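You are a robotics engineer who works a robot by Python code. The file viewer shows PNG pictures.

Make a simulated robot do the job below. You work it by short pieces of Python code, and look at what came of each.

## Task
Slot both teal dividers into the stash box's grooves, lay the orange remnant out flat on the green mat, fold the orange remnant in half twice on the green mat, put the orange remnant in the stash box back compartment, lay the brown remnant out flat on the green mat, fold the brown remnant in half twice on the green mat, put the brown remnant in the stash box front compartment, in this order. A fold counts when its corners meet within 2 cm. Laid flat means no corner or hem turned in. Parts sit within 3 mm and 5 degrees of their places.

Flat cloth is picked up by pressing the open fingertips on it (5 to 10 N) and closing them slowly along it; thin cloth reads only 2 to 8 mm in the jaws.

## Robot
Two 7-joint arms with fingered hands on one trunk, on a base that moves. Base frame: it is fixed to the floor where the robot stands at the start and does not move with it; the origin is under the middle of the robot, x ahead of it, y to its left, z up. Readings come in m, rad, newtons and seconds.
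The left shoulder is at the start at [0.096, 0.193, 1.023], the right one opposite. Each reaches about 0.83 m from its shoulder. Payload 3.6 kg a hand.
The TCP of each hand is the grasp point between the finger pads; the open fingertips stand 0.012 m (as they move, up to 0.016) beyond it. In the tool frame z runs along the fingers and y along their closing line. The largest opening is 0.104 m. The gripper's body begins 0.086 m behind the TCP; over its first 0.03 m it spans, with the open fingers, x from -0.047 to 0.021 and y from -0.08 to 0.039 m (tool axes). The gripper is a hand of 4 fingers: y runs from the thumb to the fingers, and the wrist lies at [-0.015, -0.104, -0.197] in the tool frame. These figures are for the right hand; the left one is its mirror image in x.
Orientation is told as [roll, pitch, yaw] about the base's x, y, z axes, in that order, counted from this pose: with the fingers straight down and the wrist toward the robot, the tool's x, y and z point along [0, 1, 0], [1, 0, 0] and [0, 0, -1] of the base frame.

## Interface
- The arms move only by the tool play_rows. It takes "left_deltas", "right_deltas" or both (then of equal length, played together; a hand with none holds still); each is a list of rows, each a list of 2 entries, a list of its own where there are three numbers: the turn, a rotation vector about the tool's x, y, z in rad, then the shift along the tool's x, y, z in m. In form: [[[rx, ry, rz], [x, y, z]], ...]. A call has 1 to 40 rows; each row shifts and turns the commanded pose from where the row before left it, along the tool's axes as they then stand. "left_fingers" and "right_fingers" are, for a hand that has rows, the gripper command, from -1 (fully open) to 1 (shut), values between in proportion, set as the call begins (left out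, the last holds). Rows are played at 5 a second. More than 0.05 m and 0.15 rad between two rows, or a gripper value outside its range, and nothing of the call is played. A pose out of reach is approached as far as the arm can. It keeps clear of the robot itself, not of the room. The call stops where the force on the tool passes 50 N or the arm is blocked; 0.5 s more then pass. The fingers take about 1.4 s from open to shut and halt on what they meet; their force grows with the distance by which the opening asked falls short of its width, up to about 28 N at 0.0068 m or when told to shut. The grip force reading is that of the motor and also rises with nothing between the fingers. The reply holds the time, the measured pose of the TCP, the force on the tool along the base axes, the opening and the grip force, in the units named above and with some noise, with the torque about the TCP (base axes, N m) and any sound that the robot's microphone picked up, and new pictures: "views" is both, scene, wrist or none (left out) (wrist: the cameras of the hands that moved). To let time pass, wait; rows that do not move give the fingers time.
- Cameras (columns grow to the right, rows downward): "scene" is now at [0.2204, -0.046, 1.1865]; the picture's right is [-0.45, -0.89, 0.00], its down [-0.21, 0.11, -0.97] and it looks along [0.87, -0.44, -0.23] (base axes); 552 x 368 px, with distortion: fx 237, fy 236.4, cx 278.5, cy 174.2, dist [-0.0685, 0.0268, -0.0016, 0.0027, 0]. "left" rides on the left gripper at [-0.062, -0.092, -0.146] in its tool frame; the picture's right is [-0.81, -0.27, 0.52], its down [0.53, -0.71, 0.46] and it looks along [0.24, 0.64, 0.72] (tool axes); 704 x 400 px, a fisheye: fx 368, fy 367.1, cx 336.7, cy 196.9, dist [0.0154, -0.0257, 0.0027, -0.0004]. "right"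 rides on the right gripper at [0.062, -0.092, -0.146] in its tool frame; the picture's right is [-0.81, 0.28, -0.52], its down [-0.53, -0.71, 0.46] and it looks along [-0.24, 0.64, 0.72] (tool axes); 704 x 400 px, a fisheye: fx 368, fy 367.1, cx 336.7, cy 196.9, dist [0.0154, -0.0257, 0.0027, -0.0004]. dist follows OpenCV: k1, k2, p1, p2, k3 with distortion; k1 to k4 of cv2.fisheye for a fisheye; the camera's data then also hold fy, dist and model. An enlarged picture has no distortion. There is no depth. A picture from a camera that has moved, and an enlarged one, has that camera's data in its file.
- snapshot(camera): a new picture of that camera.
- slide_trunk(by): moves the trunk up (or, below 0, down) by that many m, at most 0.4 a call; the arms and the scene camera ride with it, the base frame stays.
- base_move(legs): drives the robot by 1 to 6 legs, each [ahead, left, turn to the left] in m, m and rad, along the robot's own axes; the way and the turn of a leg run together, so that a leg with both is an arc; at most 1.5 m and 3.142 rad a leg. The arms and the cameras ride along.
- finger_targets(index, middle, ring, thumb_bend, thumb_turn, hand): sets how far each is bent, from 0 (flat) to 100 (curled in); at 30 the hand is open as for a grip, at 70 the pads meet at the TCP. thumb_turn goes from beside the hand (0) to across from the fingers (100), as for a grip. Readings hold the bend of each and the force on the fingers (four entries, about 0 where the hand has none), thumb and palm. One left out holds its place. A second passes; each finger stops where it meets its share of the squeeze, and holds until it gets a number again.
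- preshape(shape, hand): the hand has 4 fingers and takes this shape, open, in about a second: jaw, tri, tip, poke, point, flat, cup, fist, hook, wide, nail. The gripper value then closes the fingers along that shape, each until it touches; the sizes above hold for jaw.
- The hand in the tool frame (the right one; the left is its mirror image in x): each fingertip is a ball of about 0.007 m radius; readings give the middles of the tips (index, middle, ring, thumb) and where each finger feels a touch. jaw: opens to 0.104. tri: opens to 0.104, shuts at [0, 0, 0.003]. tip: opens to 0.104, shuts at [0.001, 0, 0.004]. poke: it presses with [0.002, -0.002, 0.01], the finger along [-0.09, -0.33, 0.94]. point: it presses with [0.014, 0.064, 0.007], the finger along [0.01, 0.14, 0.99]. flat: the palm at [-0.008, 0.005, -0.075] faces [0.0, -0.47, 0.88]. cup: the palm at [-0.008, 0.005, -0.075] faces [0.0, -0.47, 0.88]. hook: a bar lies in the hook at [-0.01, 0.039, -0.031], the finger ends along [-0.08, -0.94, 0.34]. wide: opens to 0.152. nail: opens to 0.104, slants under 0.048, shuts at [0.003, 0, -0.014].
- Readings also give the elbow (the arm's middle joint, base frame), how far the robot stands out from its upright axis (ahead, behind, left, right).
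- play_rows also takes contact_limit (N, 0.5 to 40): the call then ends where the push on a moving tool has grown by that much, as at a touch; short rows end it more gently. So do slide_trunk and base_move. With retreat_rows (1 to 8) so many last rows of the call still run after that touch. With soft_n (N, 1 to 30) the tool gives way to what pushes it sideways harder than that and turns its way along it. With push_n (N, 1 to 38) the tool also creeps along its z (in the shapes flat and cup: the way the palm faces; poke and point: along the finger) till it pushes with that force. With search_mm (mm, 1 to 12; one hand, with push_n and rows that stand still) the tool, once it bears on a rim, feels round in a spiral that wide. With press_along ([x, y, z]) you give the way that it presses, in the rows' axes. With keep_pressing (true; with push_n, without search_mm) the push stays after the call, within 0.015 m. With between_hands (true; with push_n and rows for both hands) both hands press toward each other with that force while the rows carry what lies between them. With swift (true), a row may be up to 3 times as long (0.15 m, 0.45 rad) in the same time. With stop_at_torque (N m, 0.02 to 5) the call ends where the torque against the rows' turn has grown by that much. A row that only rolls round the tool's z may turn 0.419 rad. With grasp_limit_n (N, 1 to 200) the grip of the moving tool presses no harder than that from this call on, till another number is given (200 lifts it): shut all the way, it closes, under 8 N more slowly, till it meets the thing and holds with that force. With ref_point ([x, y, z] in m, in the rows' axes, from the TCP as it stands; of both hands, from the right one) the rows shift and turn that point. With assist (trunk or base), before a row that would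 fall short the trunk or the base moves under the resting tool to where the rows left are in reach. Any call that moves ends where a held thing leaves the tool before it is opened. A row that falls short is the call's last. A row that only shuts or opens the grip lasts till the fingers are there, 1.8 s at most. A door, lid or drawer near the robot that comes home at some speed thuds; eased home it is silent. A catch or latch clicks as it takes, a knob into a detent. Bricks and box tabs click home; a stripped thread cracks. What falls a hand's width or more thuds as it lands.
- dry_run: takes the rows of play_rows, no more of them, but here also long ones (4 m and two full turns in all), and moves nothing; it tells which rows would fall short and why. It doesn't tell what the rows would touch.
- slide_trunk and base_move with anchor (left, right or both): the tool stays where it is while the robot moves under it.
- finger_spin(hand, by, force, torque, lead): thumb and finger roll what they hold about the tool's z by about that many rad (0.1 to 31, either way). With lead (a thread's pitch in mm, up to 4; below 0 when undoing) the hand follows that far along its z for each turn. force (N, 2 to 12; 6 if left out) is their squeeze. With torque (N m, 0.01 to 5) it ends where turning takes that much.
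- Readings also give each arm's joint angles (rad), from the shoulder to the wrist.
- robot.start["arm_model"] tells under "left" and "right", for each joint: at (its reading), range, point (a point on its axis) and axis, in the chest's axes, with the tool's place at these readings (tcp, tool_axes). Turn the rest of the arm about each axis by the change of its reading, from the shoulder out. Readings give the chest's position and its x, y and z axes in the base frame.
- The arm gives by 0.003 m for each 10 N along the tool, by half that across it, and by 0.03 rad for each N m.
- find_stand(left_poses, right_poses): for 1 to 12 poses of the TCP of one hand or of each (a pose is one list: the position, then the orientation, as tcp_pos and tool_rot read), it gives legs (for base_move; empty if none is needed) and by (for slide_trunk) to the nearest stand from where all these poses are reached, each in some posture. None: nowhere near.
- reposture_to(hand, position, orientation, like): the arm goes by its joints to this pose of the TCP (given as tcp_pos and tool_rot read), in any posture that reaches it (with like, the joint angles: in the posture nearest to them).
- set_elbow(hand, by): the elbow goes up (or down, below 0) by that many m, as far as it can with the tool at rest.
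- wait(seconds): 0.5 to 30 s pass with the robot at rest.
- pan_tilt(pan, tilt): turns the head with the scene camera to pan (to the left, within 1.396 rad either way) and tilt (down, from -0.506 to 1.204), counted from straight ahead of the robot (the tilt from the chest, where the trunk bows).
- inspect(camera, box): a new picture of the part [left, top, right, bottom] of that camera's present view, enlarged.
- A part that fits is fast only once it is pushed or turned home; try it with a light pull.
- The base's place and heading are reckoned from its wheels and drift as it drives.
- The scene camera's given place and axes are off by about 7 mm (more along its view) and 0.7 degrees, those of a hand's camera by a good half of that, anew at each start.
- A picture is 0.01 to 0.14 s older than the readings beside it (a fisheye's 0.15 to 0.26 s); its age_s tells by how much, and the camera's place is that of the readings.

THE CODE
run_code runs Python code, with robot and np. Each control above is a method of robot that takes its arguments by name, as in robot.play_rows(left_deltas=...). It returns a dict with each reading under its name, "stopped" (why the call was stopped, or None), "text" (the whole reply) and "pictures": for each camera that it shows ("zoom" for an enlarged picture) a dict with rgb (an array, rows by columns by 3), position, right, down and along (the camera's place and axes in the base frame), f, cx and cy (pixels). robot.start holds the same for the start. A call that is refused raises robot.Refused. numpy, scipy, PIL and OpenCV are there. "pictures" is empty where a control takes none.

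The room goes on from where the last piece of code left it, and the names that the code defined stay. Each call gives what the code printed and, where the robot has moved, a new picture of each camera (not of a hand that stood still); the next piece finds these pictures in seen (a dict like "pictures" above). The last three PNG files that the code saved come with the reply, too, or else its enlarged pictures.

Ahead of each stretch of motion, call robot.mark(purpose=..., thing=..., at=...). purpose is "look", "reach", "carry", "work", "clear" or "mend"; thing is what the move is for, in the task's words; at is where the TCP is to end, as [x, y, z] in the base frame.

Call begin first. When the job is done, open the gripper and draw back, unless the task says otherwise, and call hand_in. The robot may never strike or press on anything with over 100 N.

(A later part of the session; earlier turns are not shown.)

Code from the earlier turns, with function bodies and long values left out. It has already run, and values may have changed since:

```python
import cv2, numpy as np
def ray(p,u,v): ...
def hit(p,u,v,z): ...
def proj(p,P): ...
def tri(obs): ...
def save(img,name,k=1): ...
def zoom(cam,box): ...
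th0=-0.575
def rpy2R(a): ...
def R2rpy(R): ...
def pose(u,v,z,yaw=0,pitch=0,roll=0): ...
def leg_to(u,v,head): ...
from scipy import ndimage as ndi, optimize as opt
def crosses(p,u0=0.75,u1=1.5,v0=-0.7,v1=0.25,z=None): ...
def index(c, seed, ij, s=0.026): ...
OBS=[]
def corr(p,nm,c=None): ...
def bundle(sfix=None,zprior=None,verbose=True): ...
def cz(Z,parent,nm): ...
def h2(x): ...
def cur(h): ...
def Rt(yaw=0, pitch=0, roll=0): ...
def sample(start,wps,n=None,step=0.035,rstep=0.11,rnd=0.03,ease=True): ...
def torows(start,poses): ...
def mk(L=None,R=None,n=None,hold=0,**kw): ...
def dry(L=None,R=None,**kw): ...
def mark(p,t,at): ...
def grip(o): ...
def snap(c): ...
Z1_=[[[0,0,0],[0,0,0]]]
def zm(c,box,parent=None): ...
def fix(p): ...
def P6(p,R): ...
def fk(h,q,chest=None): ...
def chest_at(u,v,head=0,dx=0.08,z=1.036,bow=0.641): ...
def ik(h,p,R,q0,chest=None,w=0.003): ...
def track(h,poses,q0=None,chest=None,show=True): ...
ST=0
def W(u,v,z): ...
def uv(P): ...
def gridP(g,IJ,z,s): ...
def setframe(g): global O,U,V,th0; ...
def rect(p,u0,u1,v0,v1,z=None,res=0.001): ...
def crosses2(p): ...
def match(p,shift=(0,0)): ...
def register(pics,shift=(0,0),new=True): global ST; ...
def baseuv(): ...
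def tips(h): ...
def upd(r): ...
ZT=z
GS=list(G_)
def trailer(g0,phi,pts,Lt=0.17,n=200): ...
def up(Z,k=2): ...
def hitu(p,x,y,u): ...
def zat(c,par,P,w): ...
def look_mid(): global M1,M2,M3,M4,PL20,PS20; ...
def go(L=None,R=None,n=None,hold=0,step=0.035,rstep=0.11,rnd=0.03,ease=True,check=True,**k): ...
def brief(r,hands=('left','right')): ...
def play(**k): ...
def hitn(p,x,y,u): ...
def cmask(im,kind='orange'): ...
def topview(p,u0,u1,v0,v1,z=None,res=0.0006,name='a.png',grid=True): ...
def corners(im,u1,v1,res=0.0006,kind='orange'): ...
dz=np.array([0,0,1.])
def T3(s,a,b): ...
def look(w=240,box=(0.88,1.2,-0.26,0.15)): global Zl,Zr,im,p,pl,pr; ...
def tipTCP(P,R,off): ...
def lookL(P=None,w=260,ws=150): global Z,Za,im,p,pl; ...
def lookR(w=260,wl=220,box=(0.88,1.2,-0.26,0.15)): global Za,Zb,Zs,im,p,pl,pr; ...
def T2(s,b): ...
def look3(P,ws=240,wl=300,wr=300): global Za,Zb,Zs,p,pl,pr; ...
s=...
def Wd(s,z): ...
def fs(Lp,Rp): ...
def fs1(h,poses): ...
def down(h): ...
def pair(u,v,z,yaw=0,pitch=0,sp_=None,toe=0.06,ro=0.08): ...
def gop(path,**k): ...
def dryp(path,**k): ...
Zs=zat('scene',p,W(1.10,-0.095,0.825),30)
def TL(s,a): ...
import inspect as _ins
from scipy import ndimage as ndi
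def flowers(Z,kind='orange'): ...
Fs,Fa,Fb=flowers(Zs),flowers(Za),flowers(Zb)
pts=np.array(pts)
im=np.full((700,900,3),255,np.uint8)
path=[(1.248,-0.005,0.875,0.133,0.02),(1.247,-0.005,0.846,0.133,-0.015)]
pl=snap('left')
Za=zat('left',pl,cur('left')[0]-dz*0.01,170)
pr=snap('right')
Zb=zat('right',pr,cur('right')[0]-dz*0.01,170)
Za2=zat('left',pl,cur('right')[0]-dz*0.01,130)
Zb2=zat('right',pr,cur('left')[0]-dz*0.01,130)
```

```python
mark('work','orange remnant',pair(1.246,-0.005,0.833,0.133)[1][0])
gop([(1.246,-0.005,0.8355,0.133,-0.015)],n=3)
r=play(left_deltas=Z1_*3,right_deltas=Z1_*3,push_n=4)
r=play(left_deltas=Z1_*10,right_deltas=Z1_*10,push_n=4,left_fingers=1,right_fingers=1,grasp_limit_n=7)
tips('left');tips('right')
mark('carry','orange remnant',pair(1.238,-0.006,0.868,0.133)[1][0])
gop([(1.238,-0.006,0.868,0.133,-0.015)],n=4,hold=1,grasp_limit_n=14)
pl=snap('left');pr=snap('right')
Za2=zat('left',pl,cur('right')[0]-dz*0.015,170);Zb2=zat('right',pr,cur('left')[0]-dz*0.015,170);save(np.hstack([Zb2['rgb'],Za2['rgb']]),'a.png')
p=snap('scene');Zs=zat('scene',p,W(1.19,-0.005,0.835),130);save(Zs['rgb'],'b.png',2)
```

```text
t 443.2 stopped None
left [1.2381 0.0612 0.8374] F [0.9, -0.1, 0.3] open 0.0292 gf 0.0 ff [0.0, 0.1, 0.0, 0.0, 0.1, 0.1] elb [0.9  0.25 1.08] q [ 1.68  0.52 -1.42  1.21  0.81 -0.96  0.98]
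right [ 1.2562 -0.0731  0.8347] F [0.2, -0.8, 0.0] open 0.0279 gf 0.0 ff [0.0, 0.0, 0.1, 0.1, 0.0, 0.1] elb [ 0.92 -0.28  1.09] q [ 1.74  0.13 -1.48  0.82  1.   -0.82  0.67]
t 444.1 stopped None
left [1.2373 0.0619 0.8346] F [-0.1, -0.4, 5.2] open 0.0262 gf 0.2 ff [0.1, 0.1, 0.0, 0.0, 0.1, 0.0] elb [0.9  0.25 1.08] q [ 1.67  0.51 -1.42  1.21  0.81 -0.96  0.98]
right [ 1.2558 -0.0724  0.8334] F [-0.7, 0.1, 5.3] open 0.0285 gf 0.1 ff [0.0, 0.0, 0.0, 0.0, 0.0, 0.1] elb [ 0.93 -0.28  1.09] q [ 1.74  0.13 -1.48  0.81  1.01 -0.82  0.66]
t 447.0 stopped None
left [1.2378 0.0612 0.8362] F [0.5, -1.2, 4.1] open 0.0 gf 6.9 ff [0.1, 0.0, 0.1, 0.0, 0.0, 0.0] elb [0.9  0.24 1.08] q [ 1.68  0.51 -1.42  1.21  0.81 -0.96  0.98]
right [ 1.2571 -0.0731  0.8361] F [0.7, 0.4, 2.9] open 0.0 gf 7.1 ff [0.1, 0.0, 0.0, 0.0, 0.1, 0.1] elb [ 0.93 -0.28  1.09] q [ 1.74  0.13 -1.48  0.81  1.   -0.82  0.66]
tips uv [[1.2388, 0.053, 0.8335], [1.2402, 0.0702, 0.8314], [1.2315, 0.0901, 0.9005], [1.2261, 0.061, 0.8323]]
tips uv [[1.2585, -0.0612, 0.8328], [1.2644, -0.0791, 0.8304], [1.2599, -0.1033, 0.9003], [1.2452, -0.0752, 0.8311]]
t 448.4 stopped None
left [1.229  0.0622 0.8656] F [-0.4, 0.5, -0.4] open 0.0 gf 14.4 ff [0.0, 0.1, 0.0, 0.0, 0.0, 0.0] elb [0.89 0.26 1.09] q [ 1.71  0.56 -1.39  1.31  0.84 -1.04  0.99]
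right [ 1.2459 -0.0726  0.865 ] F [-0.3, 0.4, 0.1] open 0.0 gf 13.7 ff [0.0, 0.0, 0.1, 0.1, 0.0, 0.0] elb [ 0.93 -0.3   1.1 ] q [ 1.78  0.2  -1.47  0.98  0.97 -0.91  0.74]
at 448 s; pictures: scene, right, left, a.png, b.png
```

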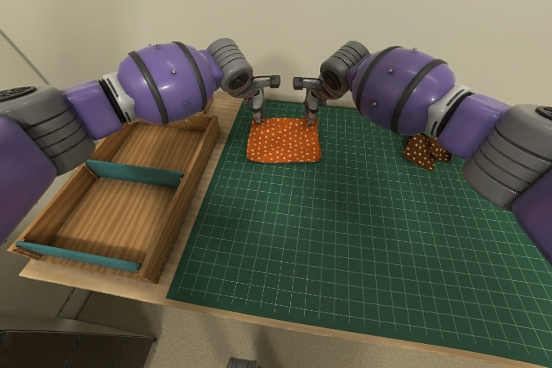

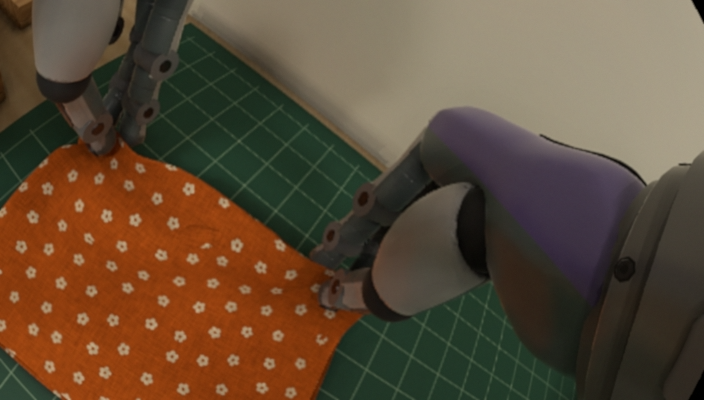

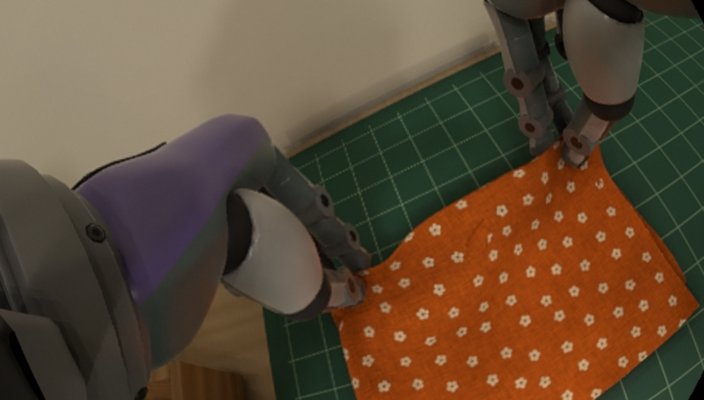

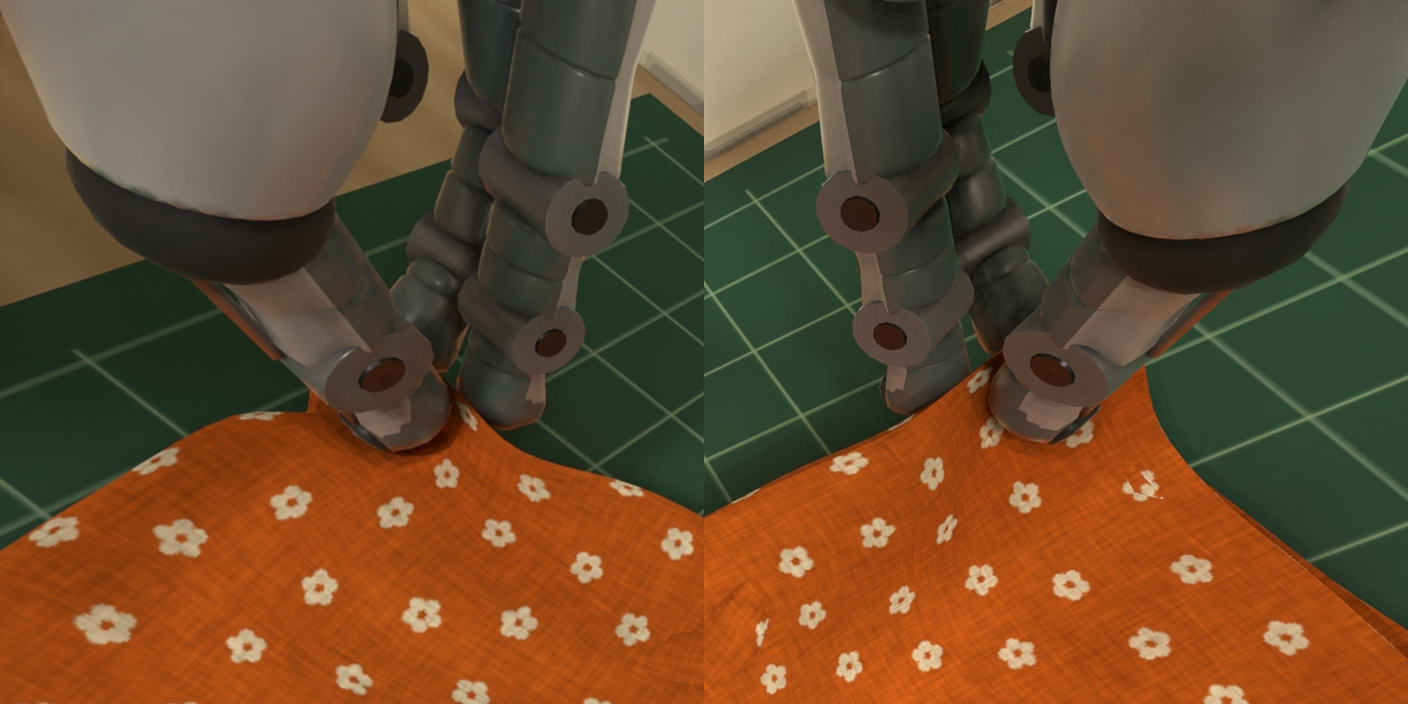

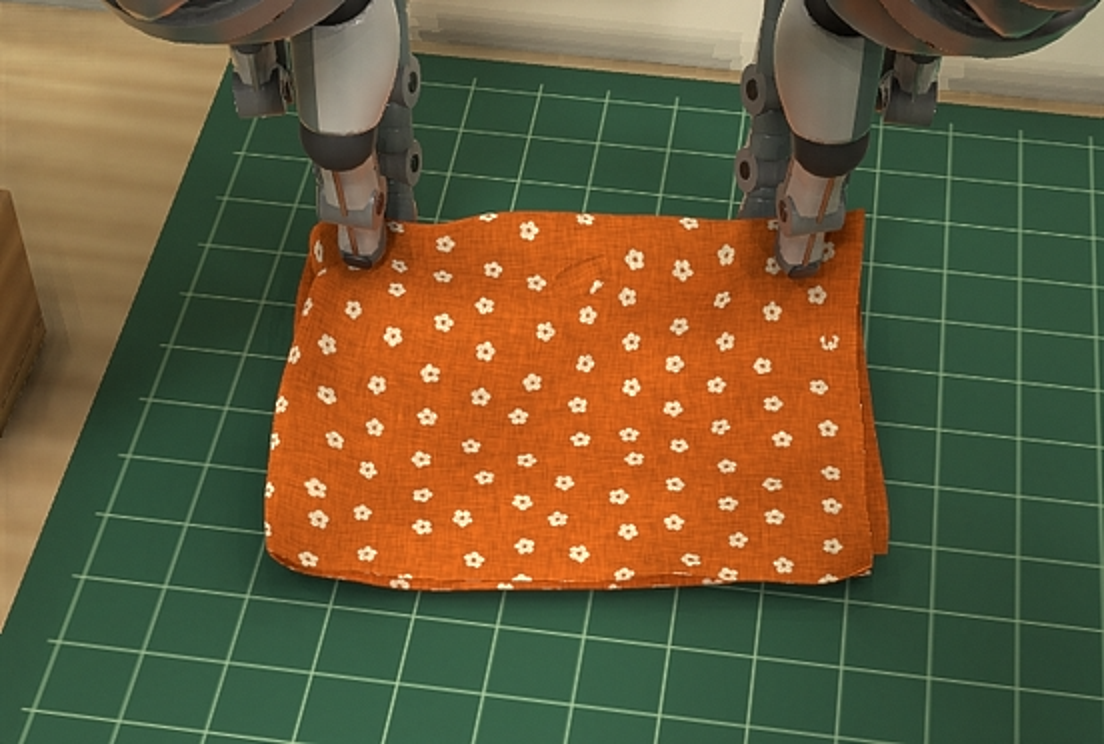

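```python
path=[(1.215,-0.008,0.915,0.12,0.0),(1.16,-0.005,0.985,0.06,0.0),(1.06,0.03,1.045,-0.05,0.0),(0.99,0.055,1.055,-0.10,0.0)]
print(dryp(path))
mark('carry','orange remnant',pair(0.99,0.055,1.055,-0.10)[1][0])
gop(path,step=0.025,rnd=0.05,hold=2)
look3(W(0.99,0.055,0.98),ws=200,wl=400,wr=400)
```

```text
every row is in reach
left fingertips at the last pose, as now bent (base frame): [[0.898, -0.444, 1.051], [0.911, -0.43, 1.05], [0.918, -0.41, 1.118], [0.895, -0.429, 1.05]]
right fingertips at the last pose, as now bent (base frame): [[0.826, -0.539, 1.053], [0.816, -0.557, 1.05], [0.797, -0.568, 1.12], [0.808, -0.54, 1.052]]
None
t 452.6 stopped None
left [0.9969 0.1223 1.0538] F [0.3, 0.0, 0.3] open 0.0 gf 13.9 ff [0.0, 0.0, 0.1, 0.1, 0.0, 0.1] elb [0.75 0.41 1.18] q [ 1.92  1.26 -1.15  2.37  1.27 -1.37  0.99]
right [ 0.984  -0.0151  1.056 ] F [-1.1, 0.1, 0.0] open 0.0 gf 14.1 ff [0.0, 0.0, 0.1, 0.1, 0.0, 0.0] elb [ 0.93 -0.32  1.23] q [ 2.18  0.28 -1.45  2.12  1.13 -1.74  1.83]
at 455 s; pictures: scene, right, left, a.png, b.png
```

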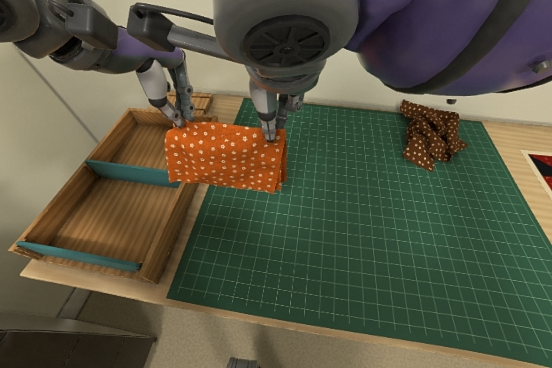

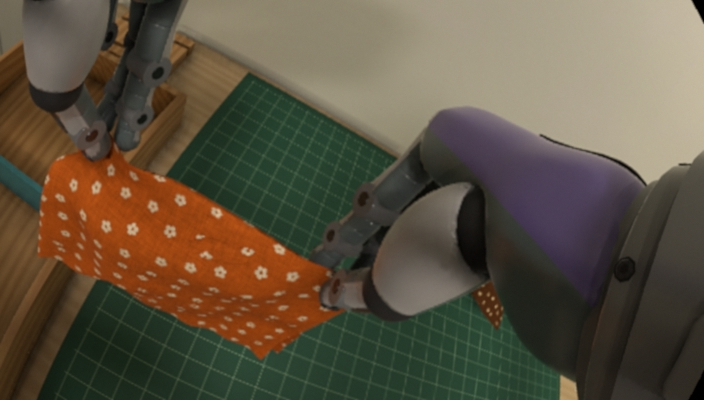

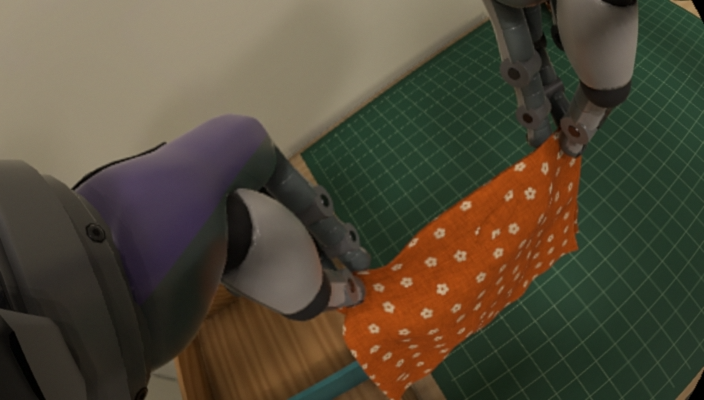

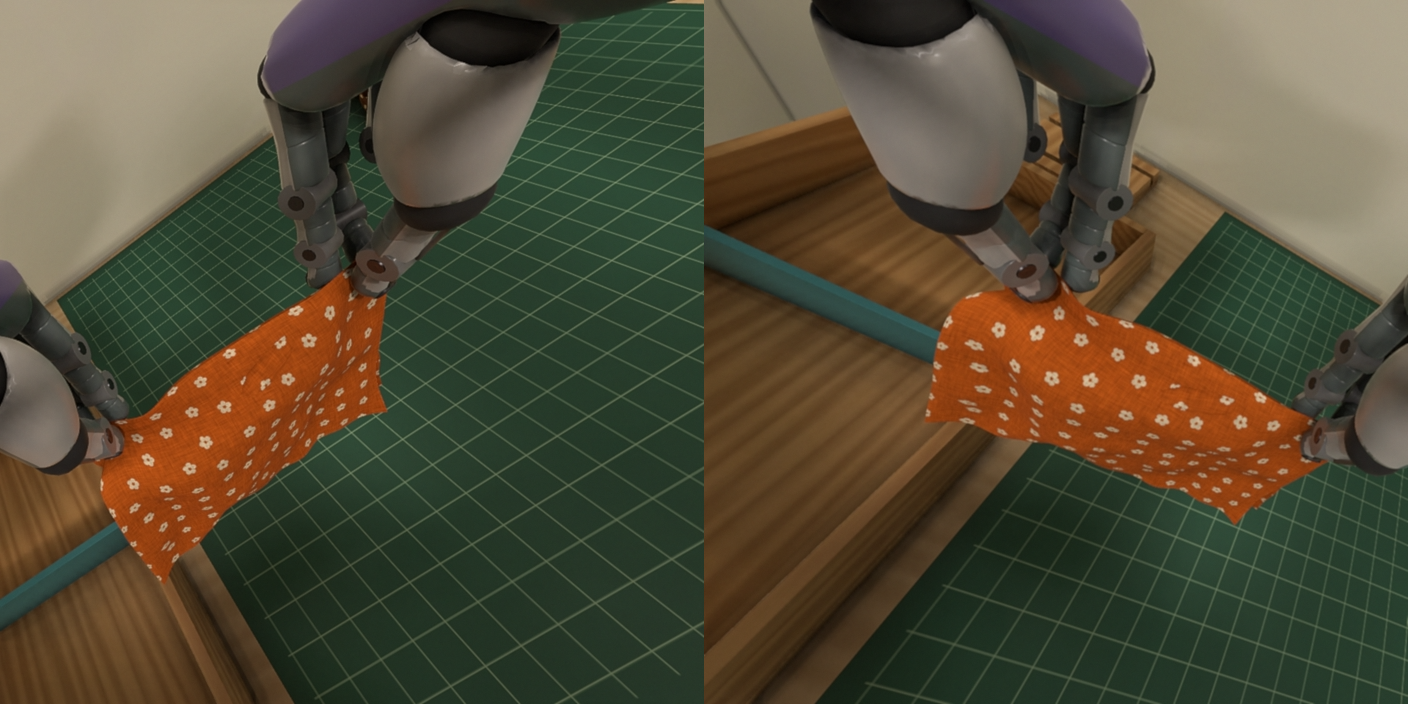

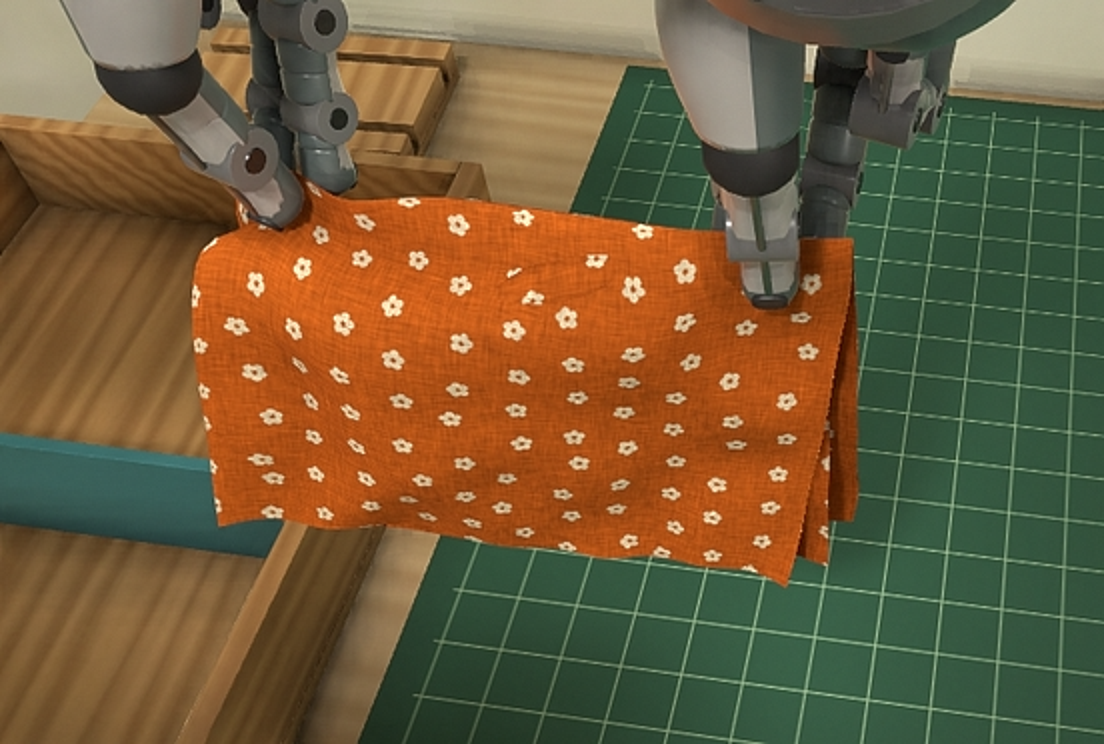

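```python
pB0=p; ZB0=zat('scene',p,W(1.26,-0.43,0.84),110); save(ZB0['rgb'],'a.png',2)
leg=leg_to(0.55,0.13,th0+0.095);print(leg,baseuv())
mark('carry','orange remnant',W(0.96,0.235,1.055))
r=upd(robot.base_move(legs=[leg]));brief(r,['left','right']);print(baseuv(),r['stopped'])
p=snap('scene');save(p['rgb'],'b.png',2)
```

```text
[-0.0015951907550684514, 0.20200085696870262, 0.1067069555983754] [ 0.56   -0.0717 -0.0117]
t 457.9 stopped None
left [0.9621 0.3697 1.054 ] F [0.1, -0.6, 0.0] open 0.0 gf 14.0 ff [0.0, 0.0, 0.1, 0.0, 0.1, 0.1] elb [0.69 0.63 1.18] q [ 1.92  1.26 -1.15  2.37  1.27 -1.37  0.99]
right [0.9662 0.2321 1.056 ] F [-0.1, 0.7, -0.5] open 0.0 gf 13.6 ff [0.0, 0.1, 0.1, 0.0, 0.0, 0.0] elb [ 0.94 -0.08  1.23] q [ 2.18  0.28 -1.45  2.12  1.13 -1.74  1.83]
[0.5548 0.135  0.0933] None
at 458 s; pictures: scene, right, left, a.png, b.png
```

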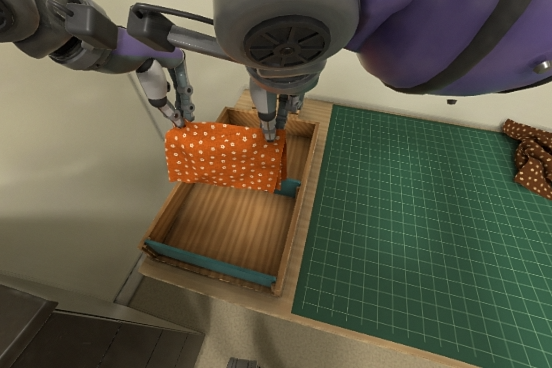

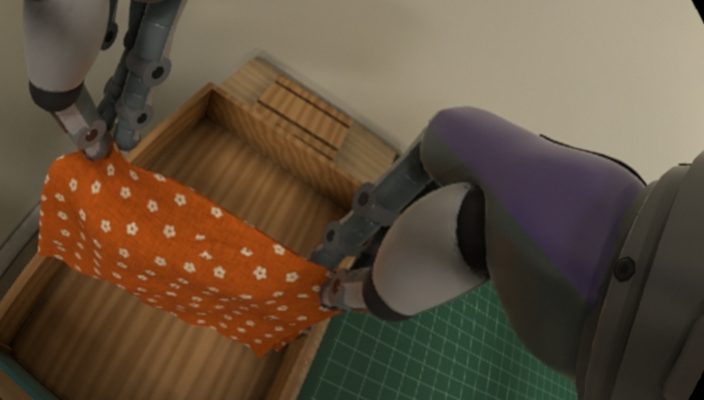

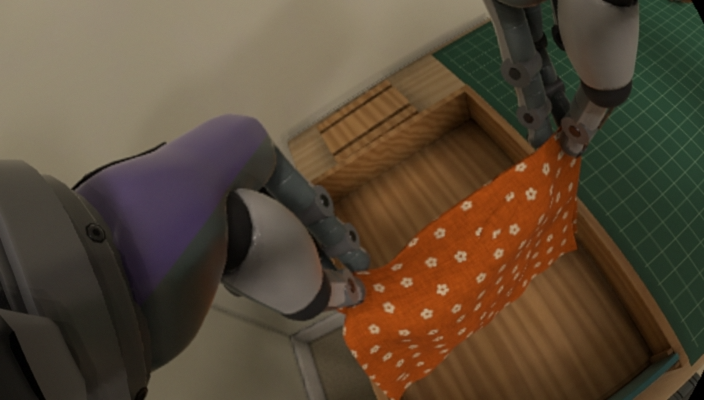

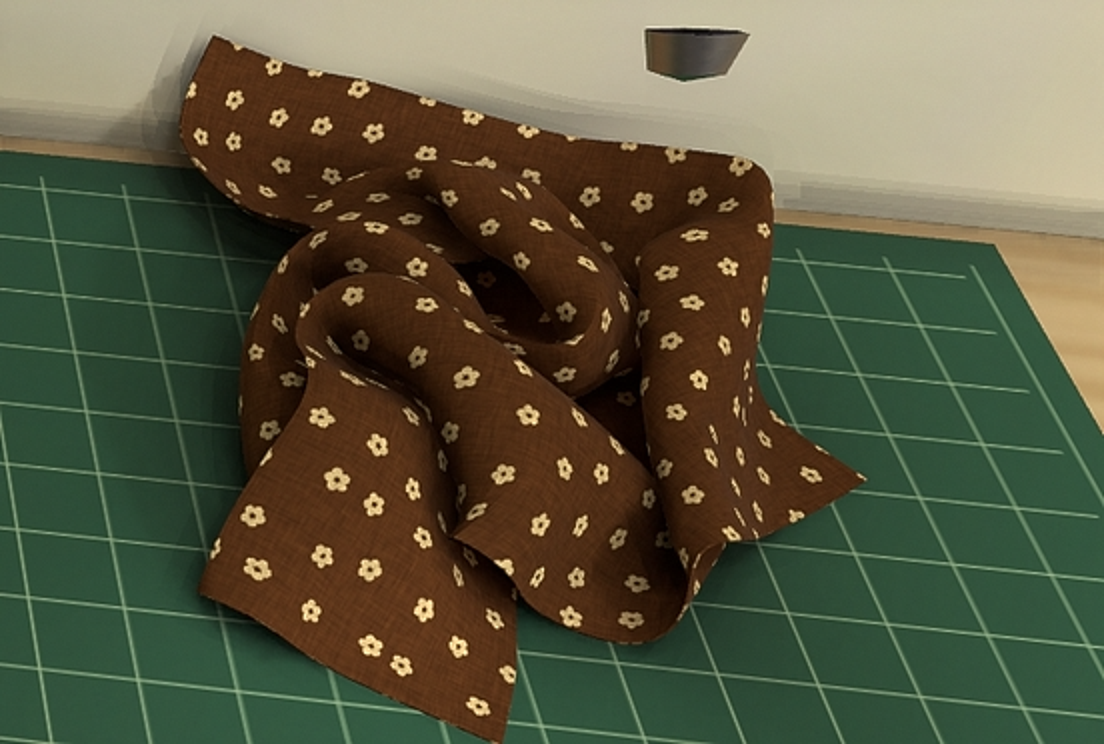

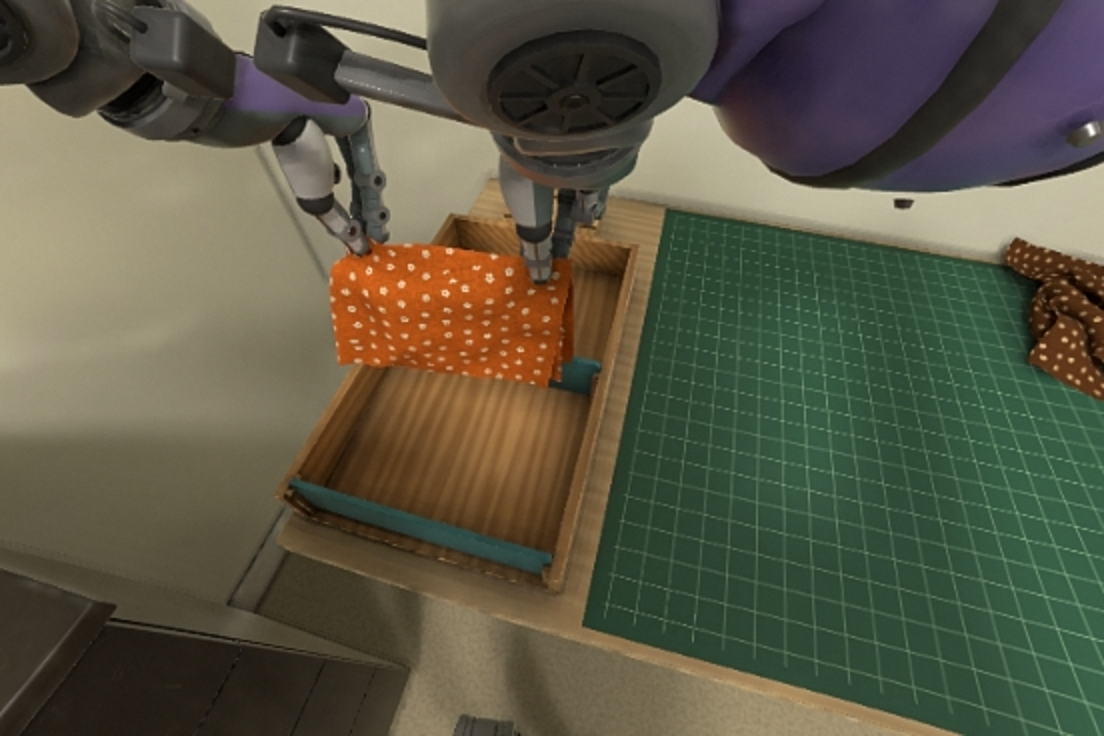

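```python
register([p]);p=fix(p);print(baseuv())
look3(W(0.97,0.30,0.97),ws=200,wl=400,wr=400)
im=p['rgb'].copy();im=cv2.resize(im,None,fx=2,fy=2,interpolation=cv2.INTER_CUBIC)
def drawpoly(im,pp,Ps,k=2,c=(255,0,255)):
    q=proj(pp,[W(*x) for x in Ps]);q=(q+0.5)*k-0.5
    for x,y in q: cv2.circle(im,(int(round(x)),int(round(y))),2,c,-1)
Ps=[(u,v,0.879) for u in(1.194,1.003,0.81) for v in(0.181,0.424)]+[(1.194,0.181,0.828),(1.194,0.424,0.828)]
drawpoly(im,p,Ps);save(im,'c.png')
```

```text
code24:33: RuntimeWarning: Mean of empty slice.
  print(p['nm'],len(c),len(k),'seen minus expected mm',-(f-IJ)[k].mean(0)*s*1000+np.array(shift)*1000,IJ[k].min(0),IJ[k].max(0))
numpy/_core/_methods.py:136: RuntimeWarning: invalid value encountered in divide
  ret = um.true_divide(
Traceback (most recent call last):
  File "code206", line 1, in <module>
    register([p]);p=fix(p);print(baseuv())
    ~~~~~~~~^^^^^
  File "code24", line 38, in register
    M=[(p,)+match(p,shift) for p in pics]
            ~~~~~^^^^^^^^^
  File "code24", line 33, in match
    print(p['nm'],len(c),len(k),'seen minus expected mm',-(f-IJ)[k].mean(0)*s*1000+np.array(shift)*1000,IJ[k].min(0),IJ[k].max(0))
                                                                                                        ~~~~~~~~~^^^
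ValueError: zero-size array to reduction operation minimum which has no identity
at 458 s; pictures: none, as the robot has not moved
```

```python
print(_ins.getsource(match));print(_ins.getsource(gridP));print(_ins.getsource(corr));print(s)
p=snap('scene')
im=cv2.resize(p['rgb'],None,fx=2,fy=2,interpolation=cv2.INTER_CUBIC)
def drawpoly(im,pp,Ps,k=2,c=(255,0,255)):
    q=proj(pp,[W(*x) for x in Ps]);q=(q+0.5)*k-0.5
    for x,y in q: cv2.circle(im,(int(round(x)),int(round(y))),2,c,-1)
Ps=[(u,v,0.879) for u in(1.194,1.003,0.81) for v in(0.181,0.424)]+[(1.194,0.181,0.828),(1.194,0.424,0.828),(0.77,0.145,0.82),(1.375,0.145,0.82)]
drawpoly(im,p,Ps)
IJ=np.array([(i,j) for i in range(-30,30) for j in range(-30,30)]);G=gridP(GS[-1],IJ,ZT,s);G=np.array([uv(g) for g in G]);G=G[(G[:,0]>0.78)&(G[:,0]<1.37)&(G[:,1]<0.14)&(G[:,1]>-0.3)]
drawpoly(im,p,G,c=(255,255,0));save(im,'c.png')
```

```text
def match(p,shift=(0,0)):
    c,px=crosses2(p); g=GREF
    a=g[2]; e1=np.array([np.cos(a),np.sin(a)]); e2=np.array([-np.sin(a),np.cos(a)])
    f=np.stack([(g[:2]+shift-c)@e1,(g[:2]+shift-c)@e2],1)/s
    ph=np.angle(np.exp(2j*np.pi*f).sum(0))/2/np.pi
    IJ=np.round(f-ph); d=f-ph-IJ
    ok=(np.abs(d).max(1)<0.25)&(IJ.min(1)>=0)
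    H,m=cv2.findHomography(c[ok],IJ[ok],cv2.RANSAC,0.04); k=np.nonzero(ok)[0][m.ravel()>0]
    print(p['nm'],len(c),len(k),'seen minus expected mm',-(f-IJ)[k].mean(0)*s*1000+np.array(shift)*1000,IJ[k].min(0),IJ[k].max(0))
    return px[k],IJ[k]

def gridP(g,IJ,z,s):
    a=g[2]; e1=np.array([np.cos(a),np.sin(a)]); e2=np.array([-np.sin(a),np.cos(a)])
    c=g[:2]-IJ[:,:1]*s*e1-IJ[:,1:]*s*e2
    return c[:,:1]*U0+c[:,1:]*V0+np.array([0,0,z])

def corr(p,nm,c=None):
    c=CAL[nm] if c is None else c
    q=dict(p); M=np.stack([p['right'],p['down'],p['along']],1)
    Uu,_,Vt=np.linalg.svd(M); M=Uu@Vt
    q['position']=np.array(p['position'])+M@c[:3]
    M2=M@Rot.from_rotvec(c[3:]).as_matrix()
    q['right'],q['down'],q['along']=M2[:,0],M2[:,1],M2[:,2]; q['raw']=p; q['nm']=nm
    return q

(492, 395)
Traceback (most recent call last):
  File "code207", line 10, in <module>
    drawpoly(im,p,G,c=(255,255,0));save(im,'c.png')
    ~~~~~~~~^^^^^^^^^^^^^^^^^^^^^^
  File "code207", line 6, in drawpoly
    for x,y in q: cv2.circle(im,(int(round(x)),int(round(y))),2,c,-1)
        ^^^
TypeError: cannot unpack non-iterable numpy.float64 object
at 460 s; pictures: none, as the robot has not moved
```

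```python
def res_s(x):
    out=[]
    for nm,raw,px,IJ_,st in OBS:
        out.append((proj(corr(raw,nm),gridP(GS[st],IJ_,ZT,x[0]))-px).ravel())
    return np.concatenate(out)
print(len(GS),ST,[o[4] for o in OBS])
o=opt.least_squares(res_s,[0.025],x_scale=1e-4);print(o.x,np.sqrt((o.fun**2).mean()))
GRID_S=float(o.x[0]);s=GRID_S
_reg0=register
def register(pics,shift=(0,0),new=True):
    global s
    s=GRID_S;return _reg0(pics,shift,new)
p=snap('scene');register([p]);p=fix(p);print(baseuv())
look3(W(0.97,0.30,0.97),ws=200,wl=400,wr=400)
im=cv2.resize(p['rgb'],None,fx=2,fy=2,interpolation=cv2.INTER_CUBIC)
drawpoly(im,p,Ps);save(im,'c.png')
```

```text
6 5 [0, 0, 0, 0, 0, 0, 0, 1, 1, 1, 2, 2, 2, 3, 3, 3, 4, 4, 5, 5]
[0.0255] 0.3911686362124956
scene 829 335 seen minus expected mm [-0.5422  0.5963] [-0. -0.] [22. 19.]
g [ 1.3559  0.1299 -0.0064] rms 0.16218570496614637
[0.5551 0.1339 0.0945]
at 460 s; pictures: a.png, b.png, c.png
```

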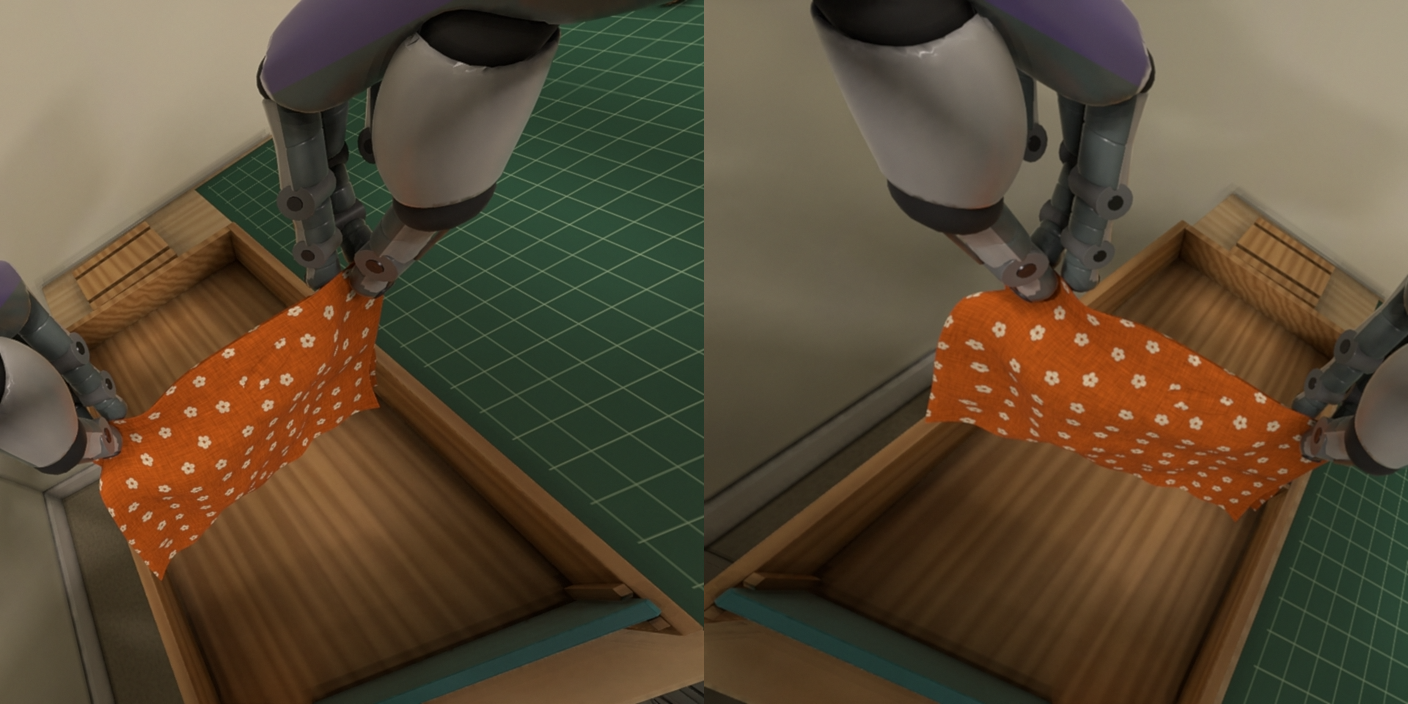

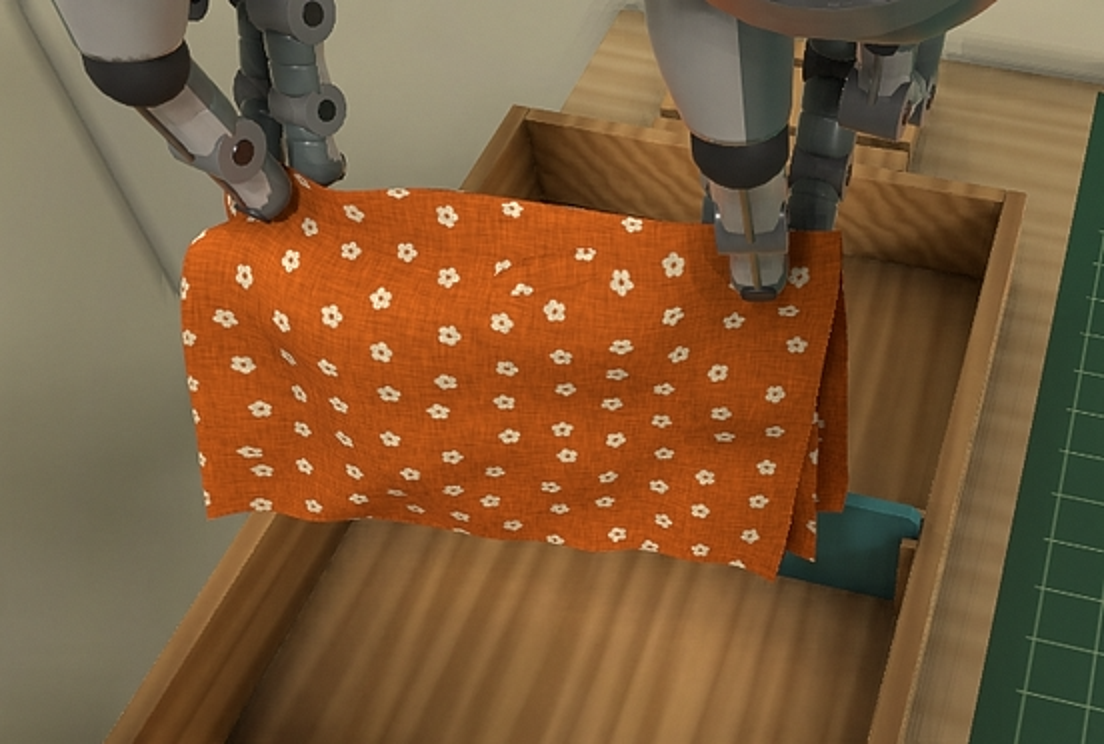

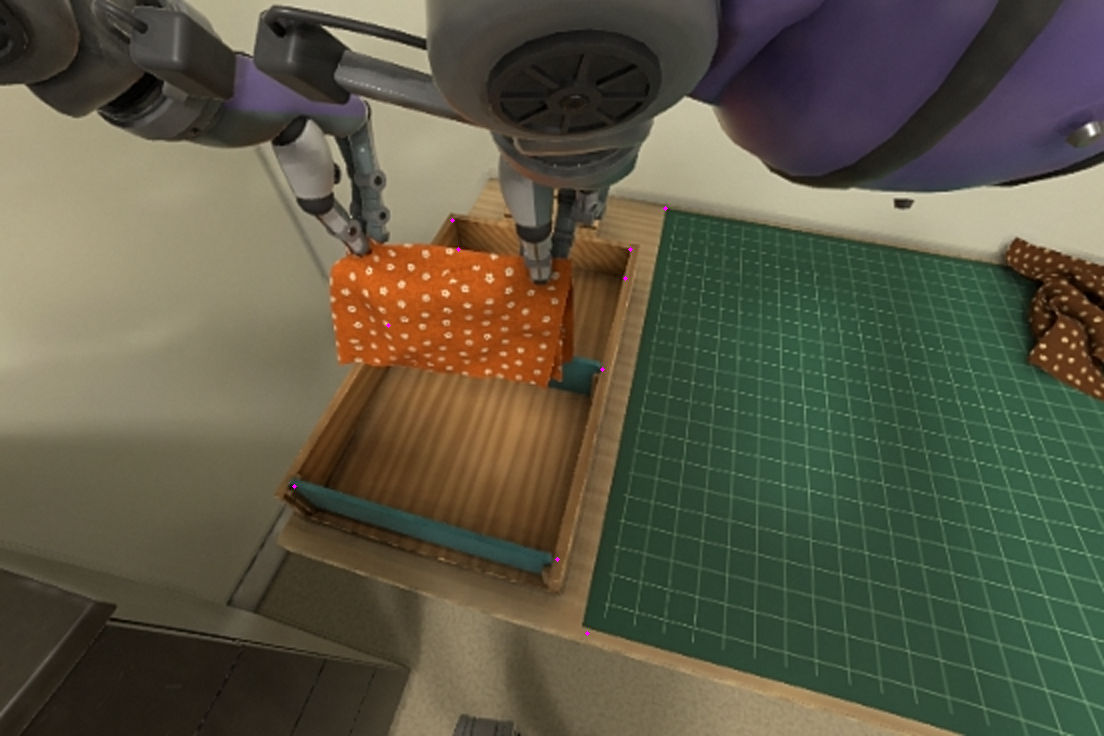

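```python
print('L1',TL((776,578),(378,406)),T2((776,578),(1238-704,519)))
print('NL',TL((210,518),(163,579)),T2((210,518),(927-704,420)))
print('L3',T2((814,560),(1257-704,510)))
print('L4',T2((845,511),(1287-704,488)))
print('crease R',[uv(hit(Zs,h2(840),h2(232),z)).round(3) for z in (1.05,1.06)])
print(uv(cur('left')[0]),uv(cur('right')[0]))
look3(W(0.955,0.21,0.93),ws=80,wl=120,wr=120)
```

```text
L1 (array([0.9379, 0.2228, 0.9257]), [0.001, 0.001]) (array([0.935 , 0.2202, 0.9338]), [0.0011, 0.0011])
NL (array([0.9011, 0.3979, 0.9514]), [0.0004, 0.0004]) (array([0.901 , 0.3961, 0.9524]), [0.0008, 0.0008])
L3 (array([0.9465, 0.2101, 0.9315]), [0.0014, 0.0014])
L4 (array([0.9632, 0.2015, 0.9438]), [0.0047, 0.0047])
crease R [array([0.973, 0.212, 1.05 ]), array([0.963, 0.21 , 1.06 ])]
[0.9621 0.3691 1.054 ] [0.9663 0.2314 1.056 ]
at 460 s; pictures: a.png, b.png
```

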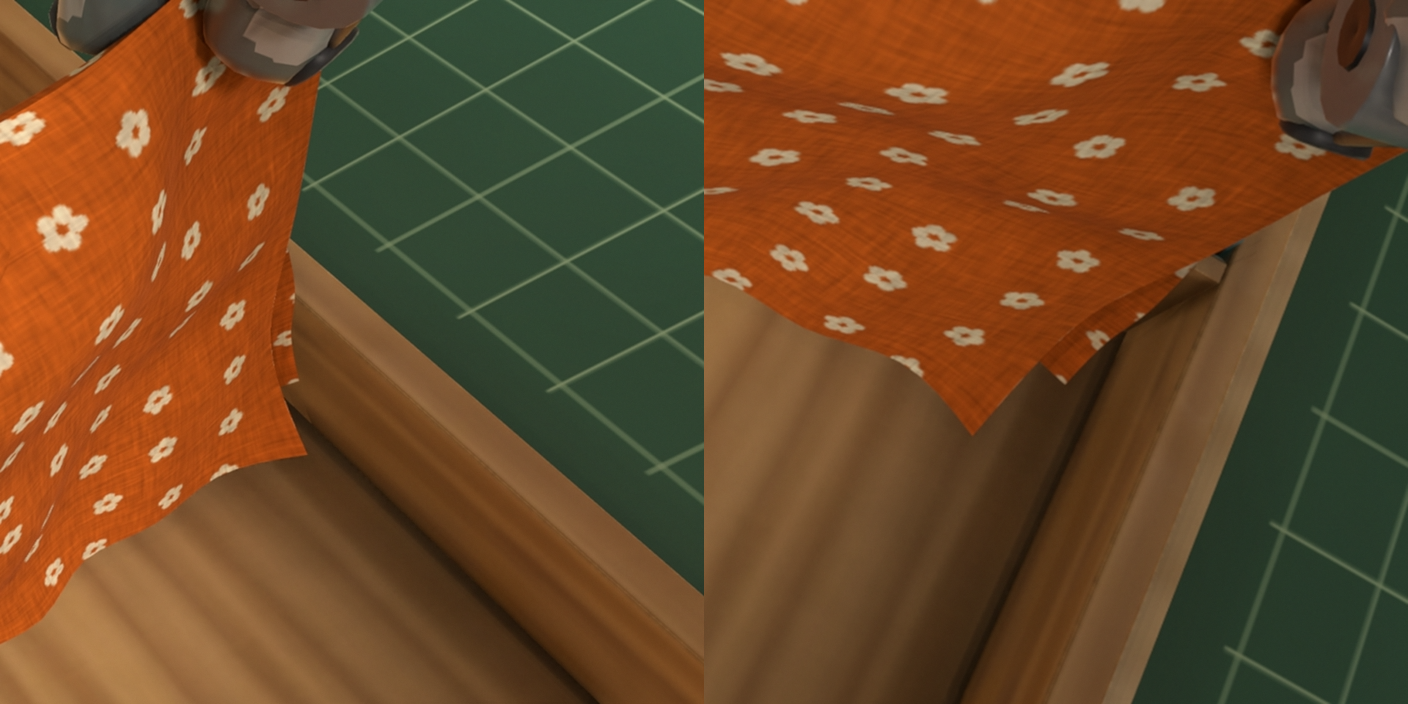

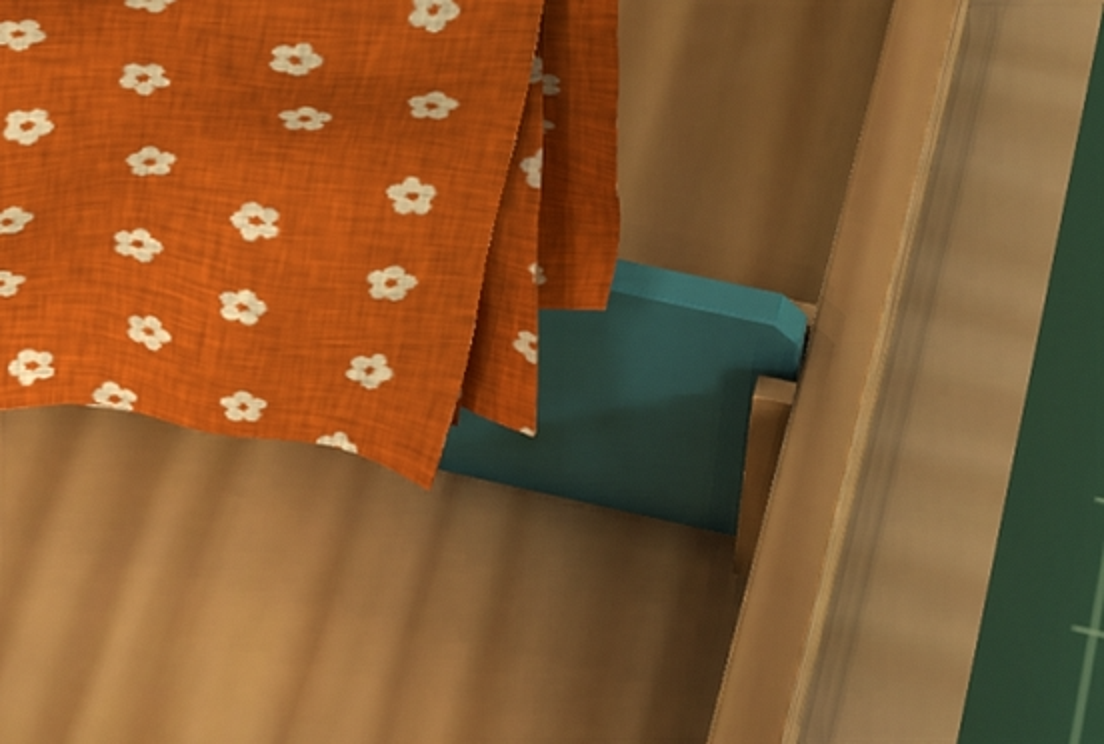

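```python
look3(W(0.97,0.30,0.97),ws=200,wl=400,wr=400)
pL,Rl=cur('left')
for nm,a,b in [('PIP',(313,10),(1115-704,203)),('DIP',(320,110),(1098-704,256)),('thumbIP',(240,152),(1026-704,271))]:
    X,e=tri([(Zs,h2(a[0]),h2(a[1])),(Zb,*b)]);print(nm,(Rl.T@(X-pL)).round(4),e)
# back wall inner top edge
print([uv(hit(Zs,h2(x),h2(y),0.879)).round(4) for x,y in[(528,117),(1005,203),(513,106),(1025,193)]])
path=[(0.968,0.304,1.005,0,-0.03),(1.0,0.304,0.98,0,-0.1),(1.07,0.304,0.945,0,-0.25),(1.125,0.304,0.90,0,-0.25),(1.143,0.304,0.875,0,-0.15)]
dryp(path+[(1.152,0.304,0.846,0,-0.05)])
```

```text
PIP [-0.0263  0.0066 -0.043 ] [0.0008, 0.0008]
DIP [-0.0222  0.0001 -0.0176] [0.0015, 0.0015]
thumbIP [-0.0135 -0.0231 -0.0197] [0.0014, 0.0014]
[array([1.2006, 0.4203, 0.879 ]), array([1.1957, 0.1783, 0.879 ]), array([1.207 , 0.4309, 0.879 ]), array([1.205 , 0.1702, 0.879 ])]
every row is in reach
left fingertips at the last pose, as now bent (base frame): [[1.165, -0.319, 0.843], [1.176, -0.303, 0.841], [1.184, -0.285, 0.91], [1.16, -0.304, 0.843]]
right fingertips at the last pose, as now bent (base frame): [[1.101, -0.417, 0.843], [1.092, -0.436, 0.84], [1.078, -0.45, 0.91], [1.083, -0.419, 0.842]]
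at 460 s; pictures: scene, a.png, b.png
```

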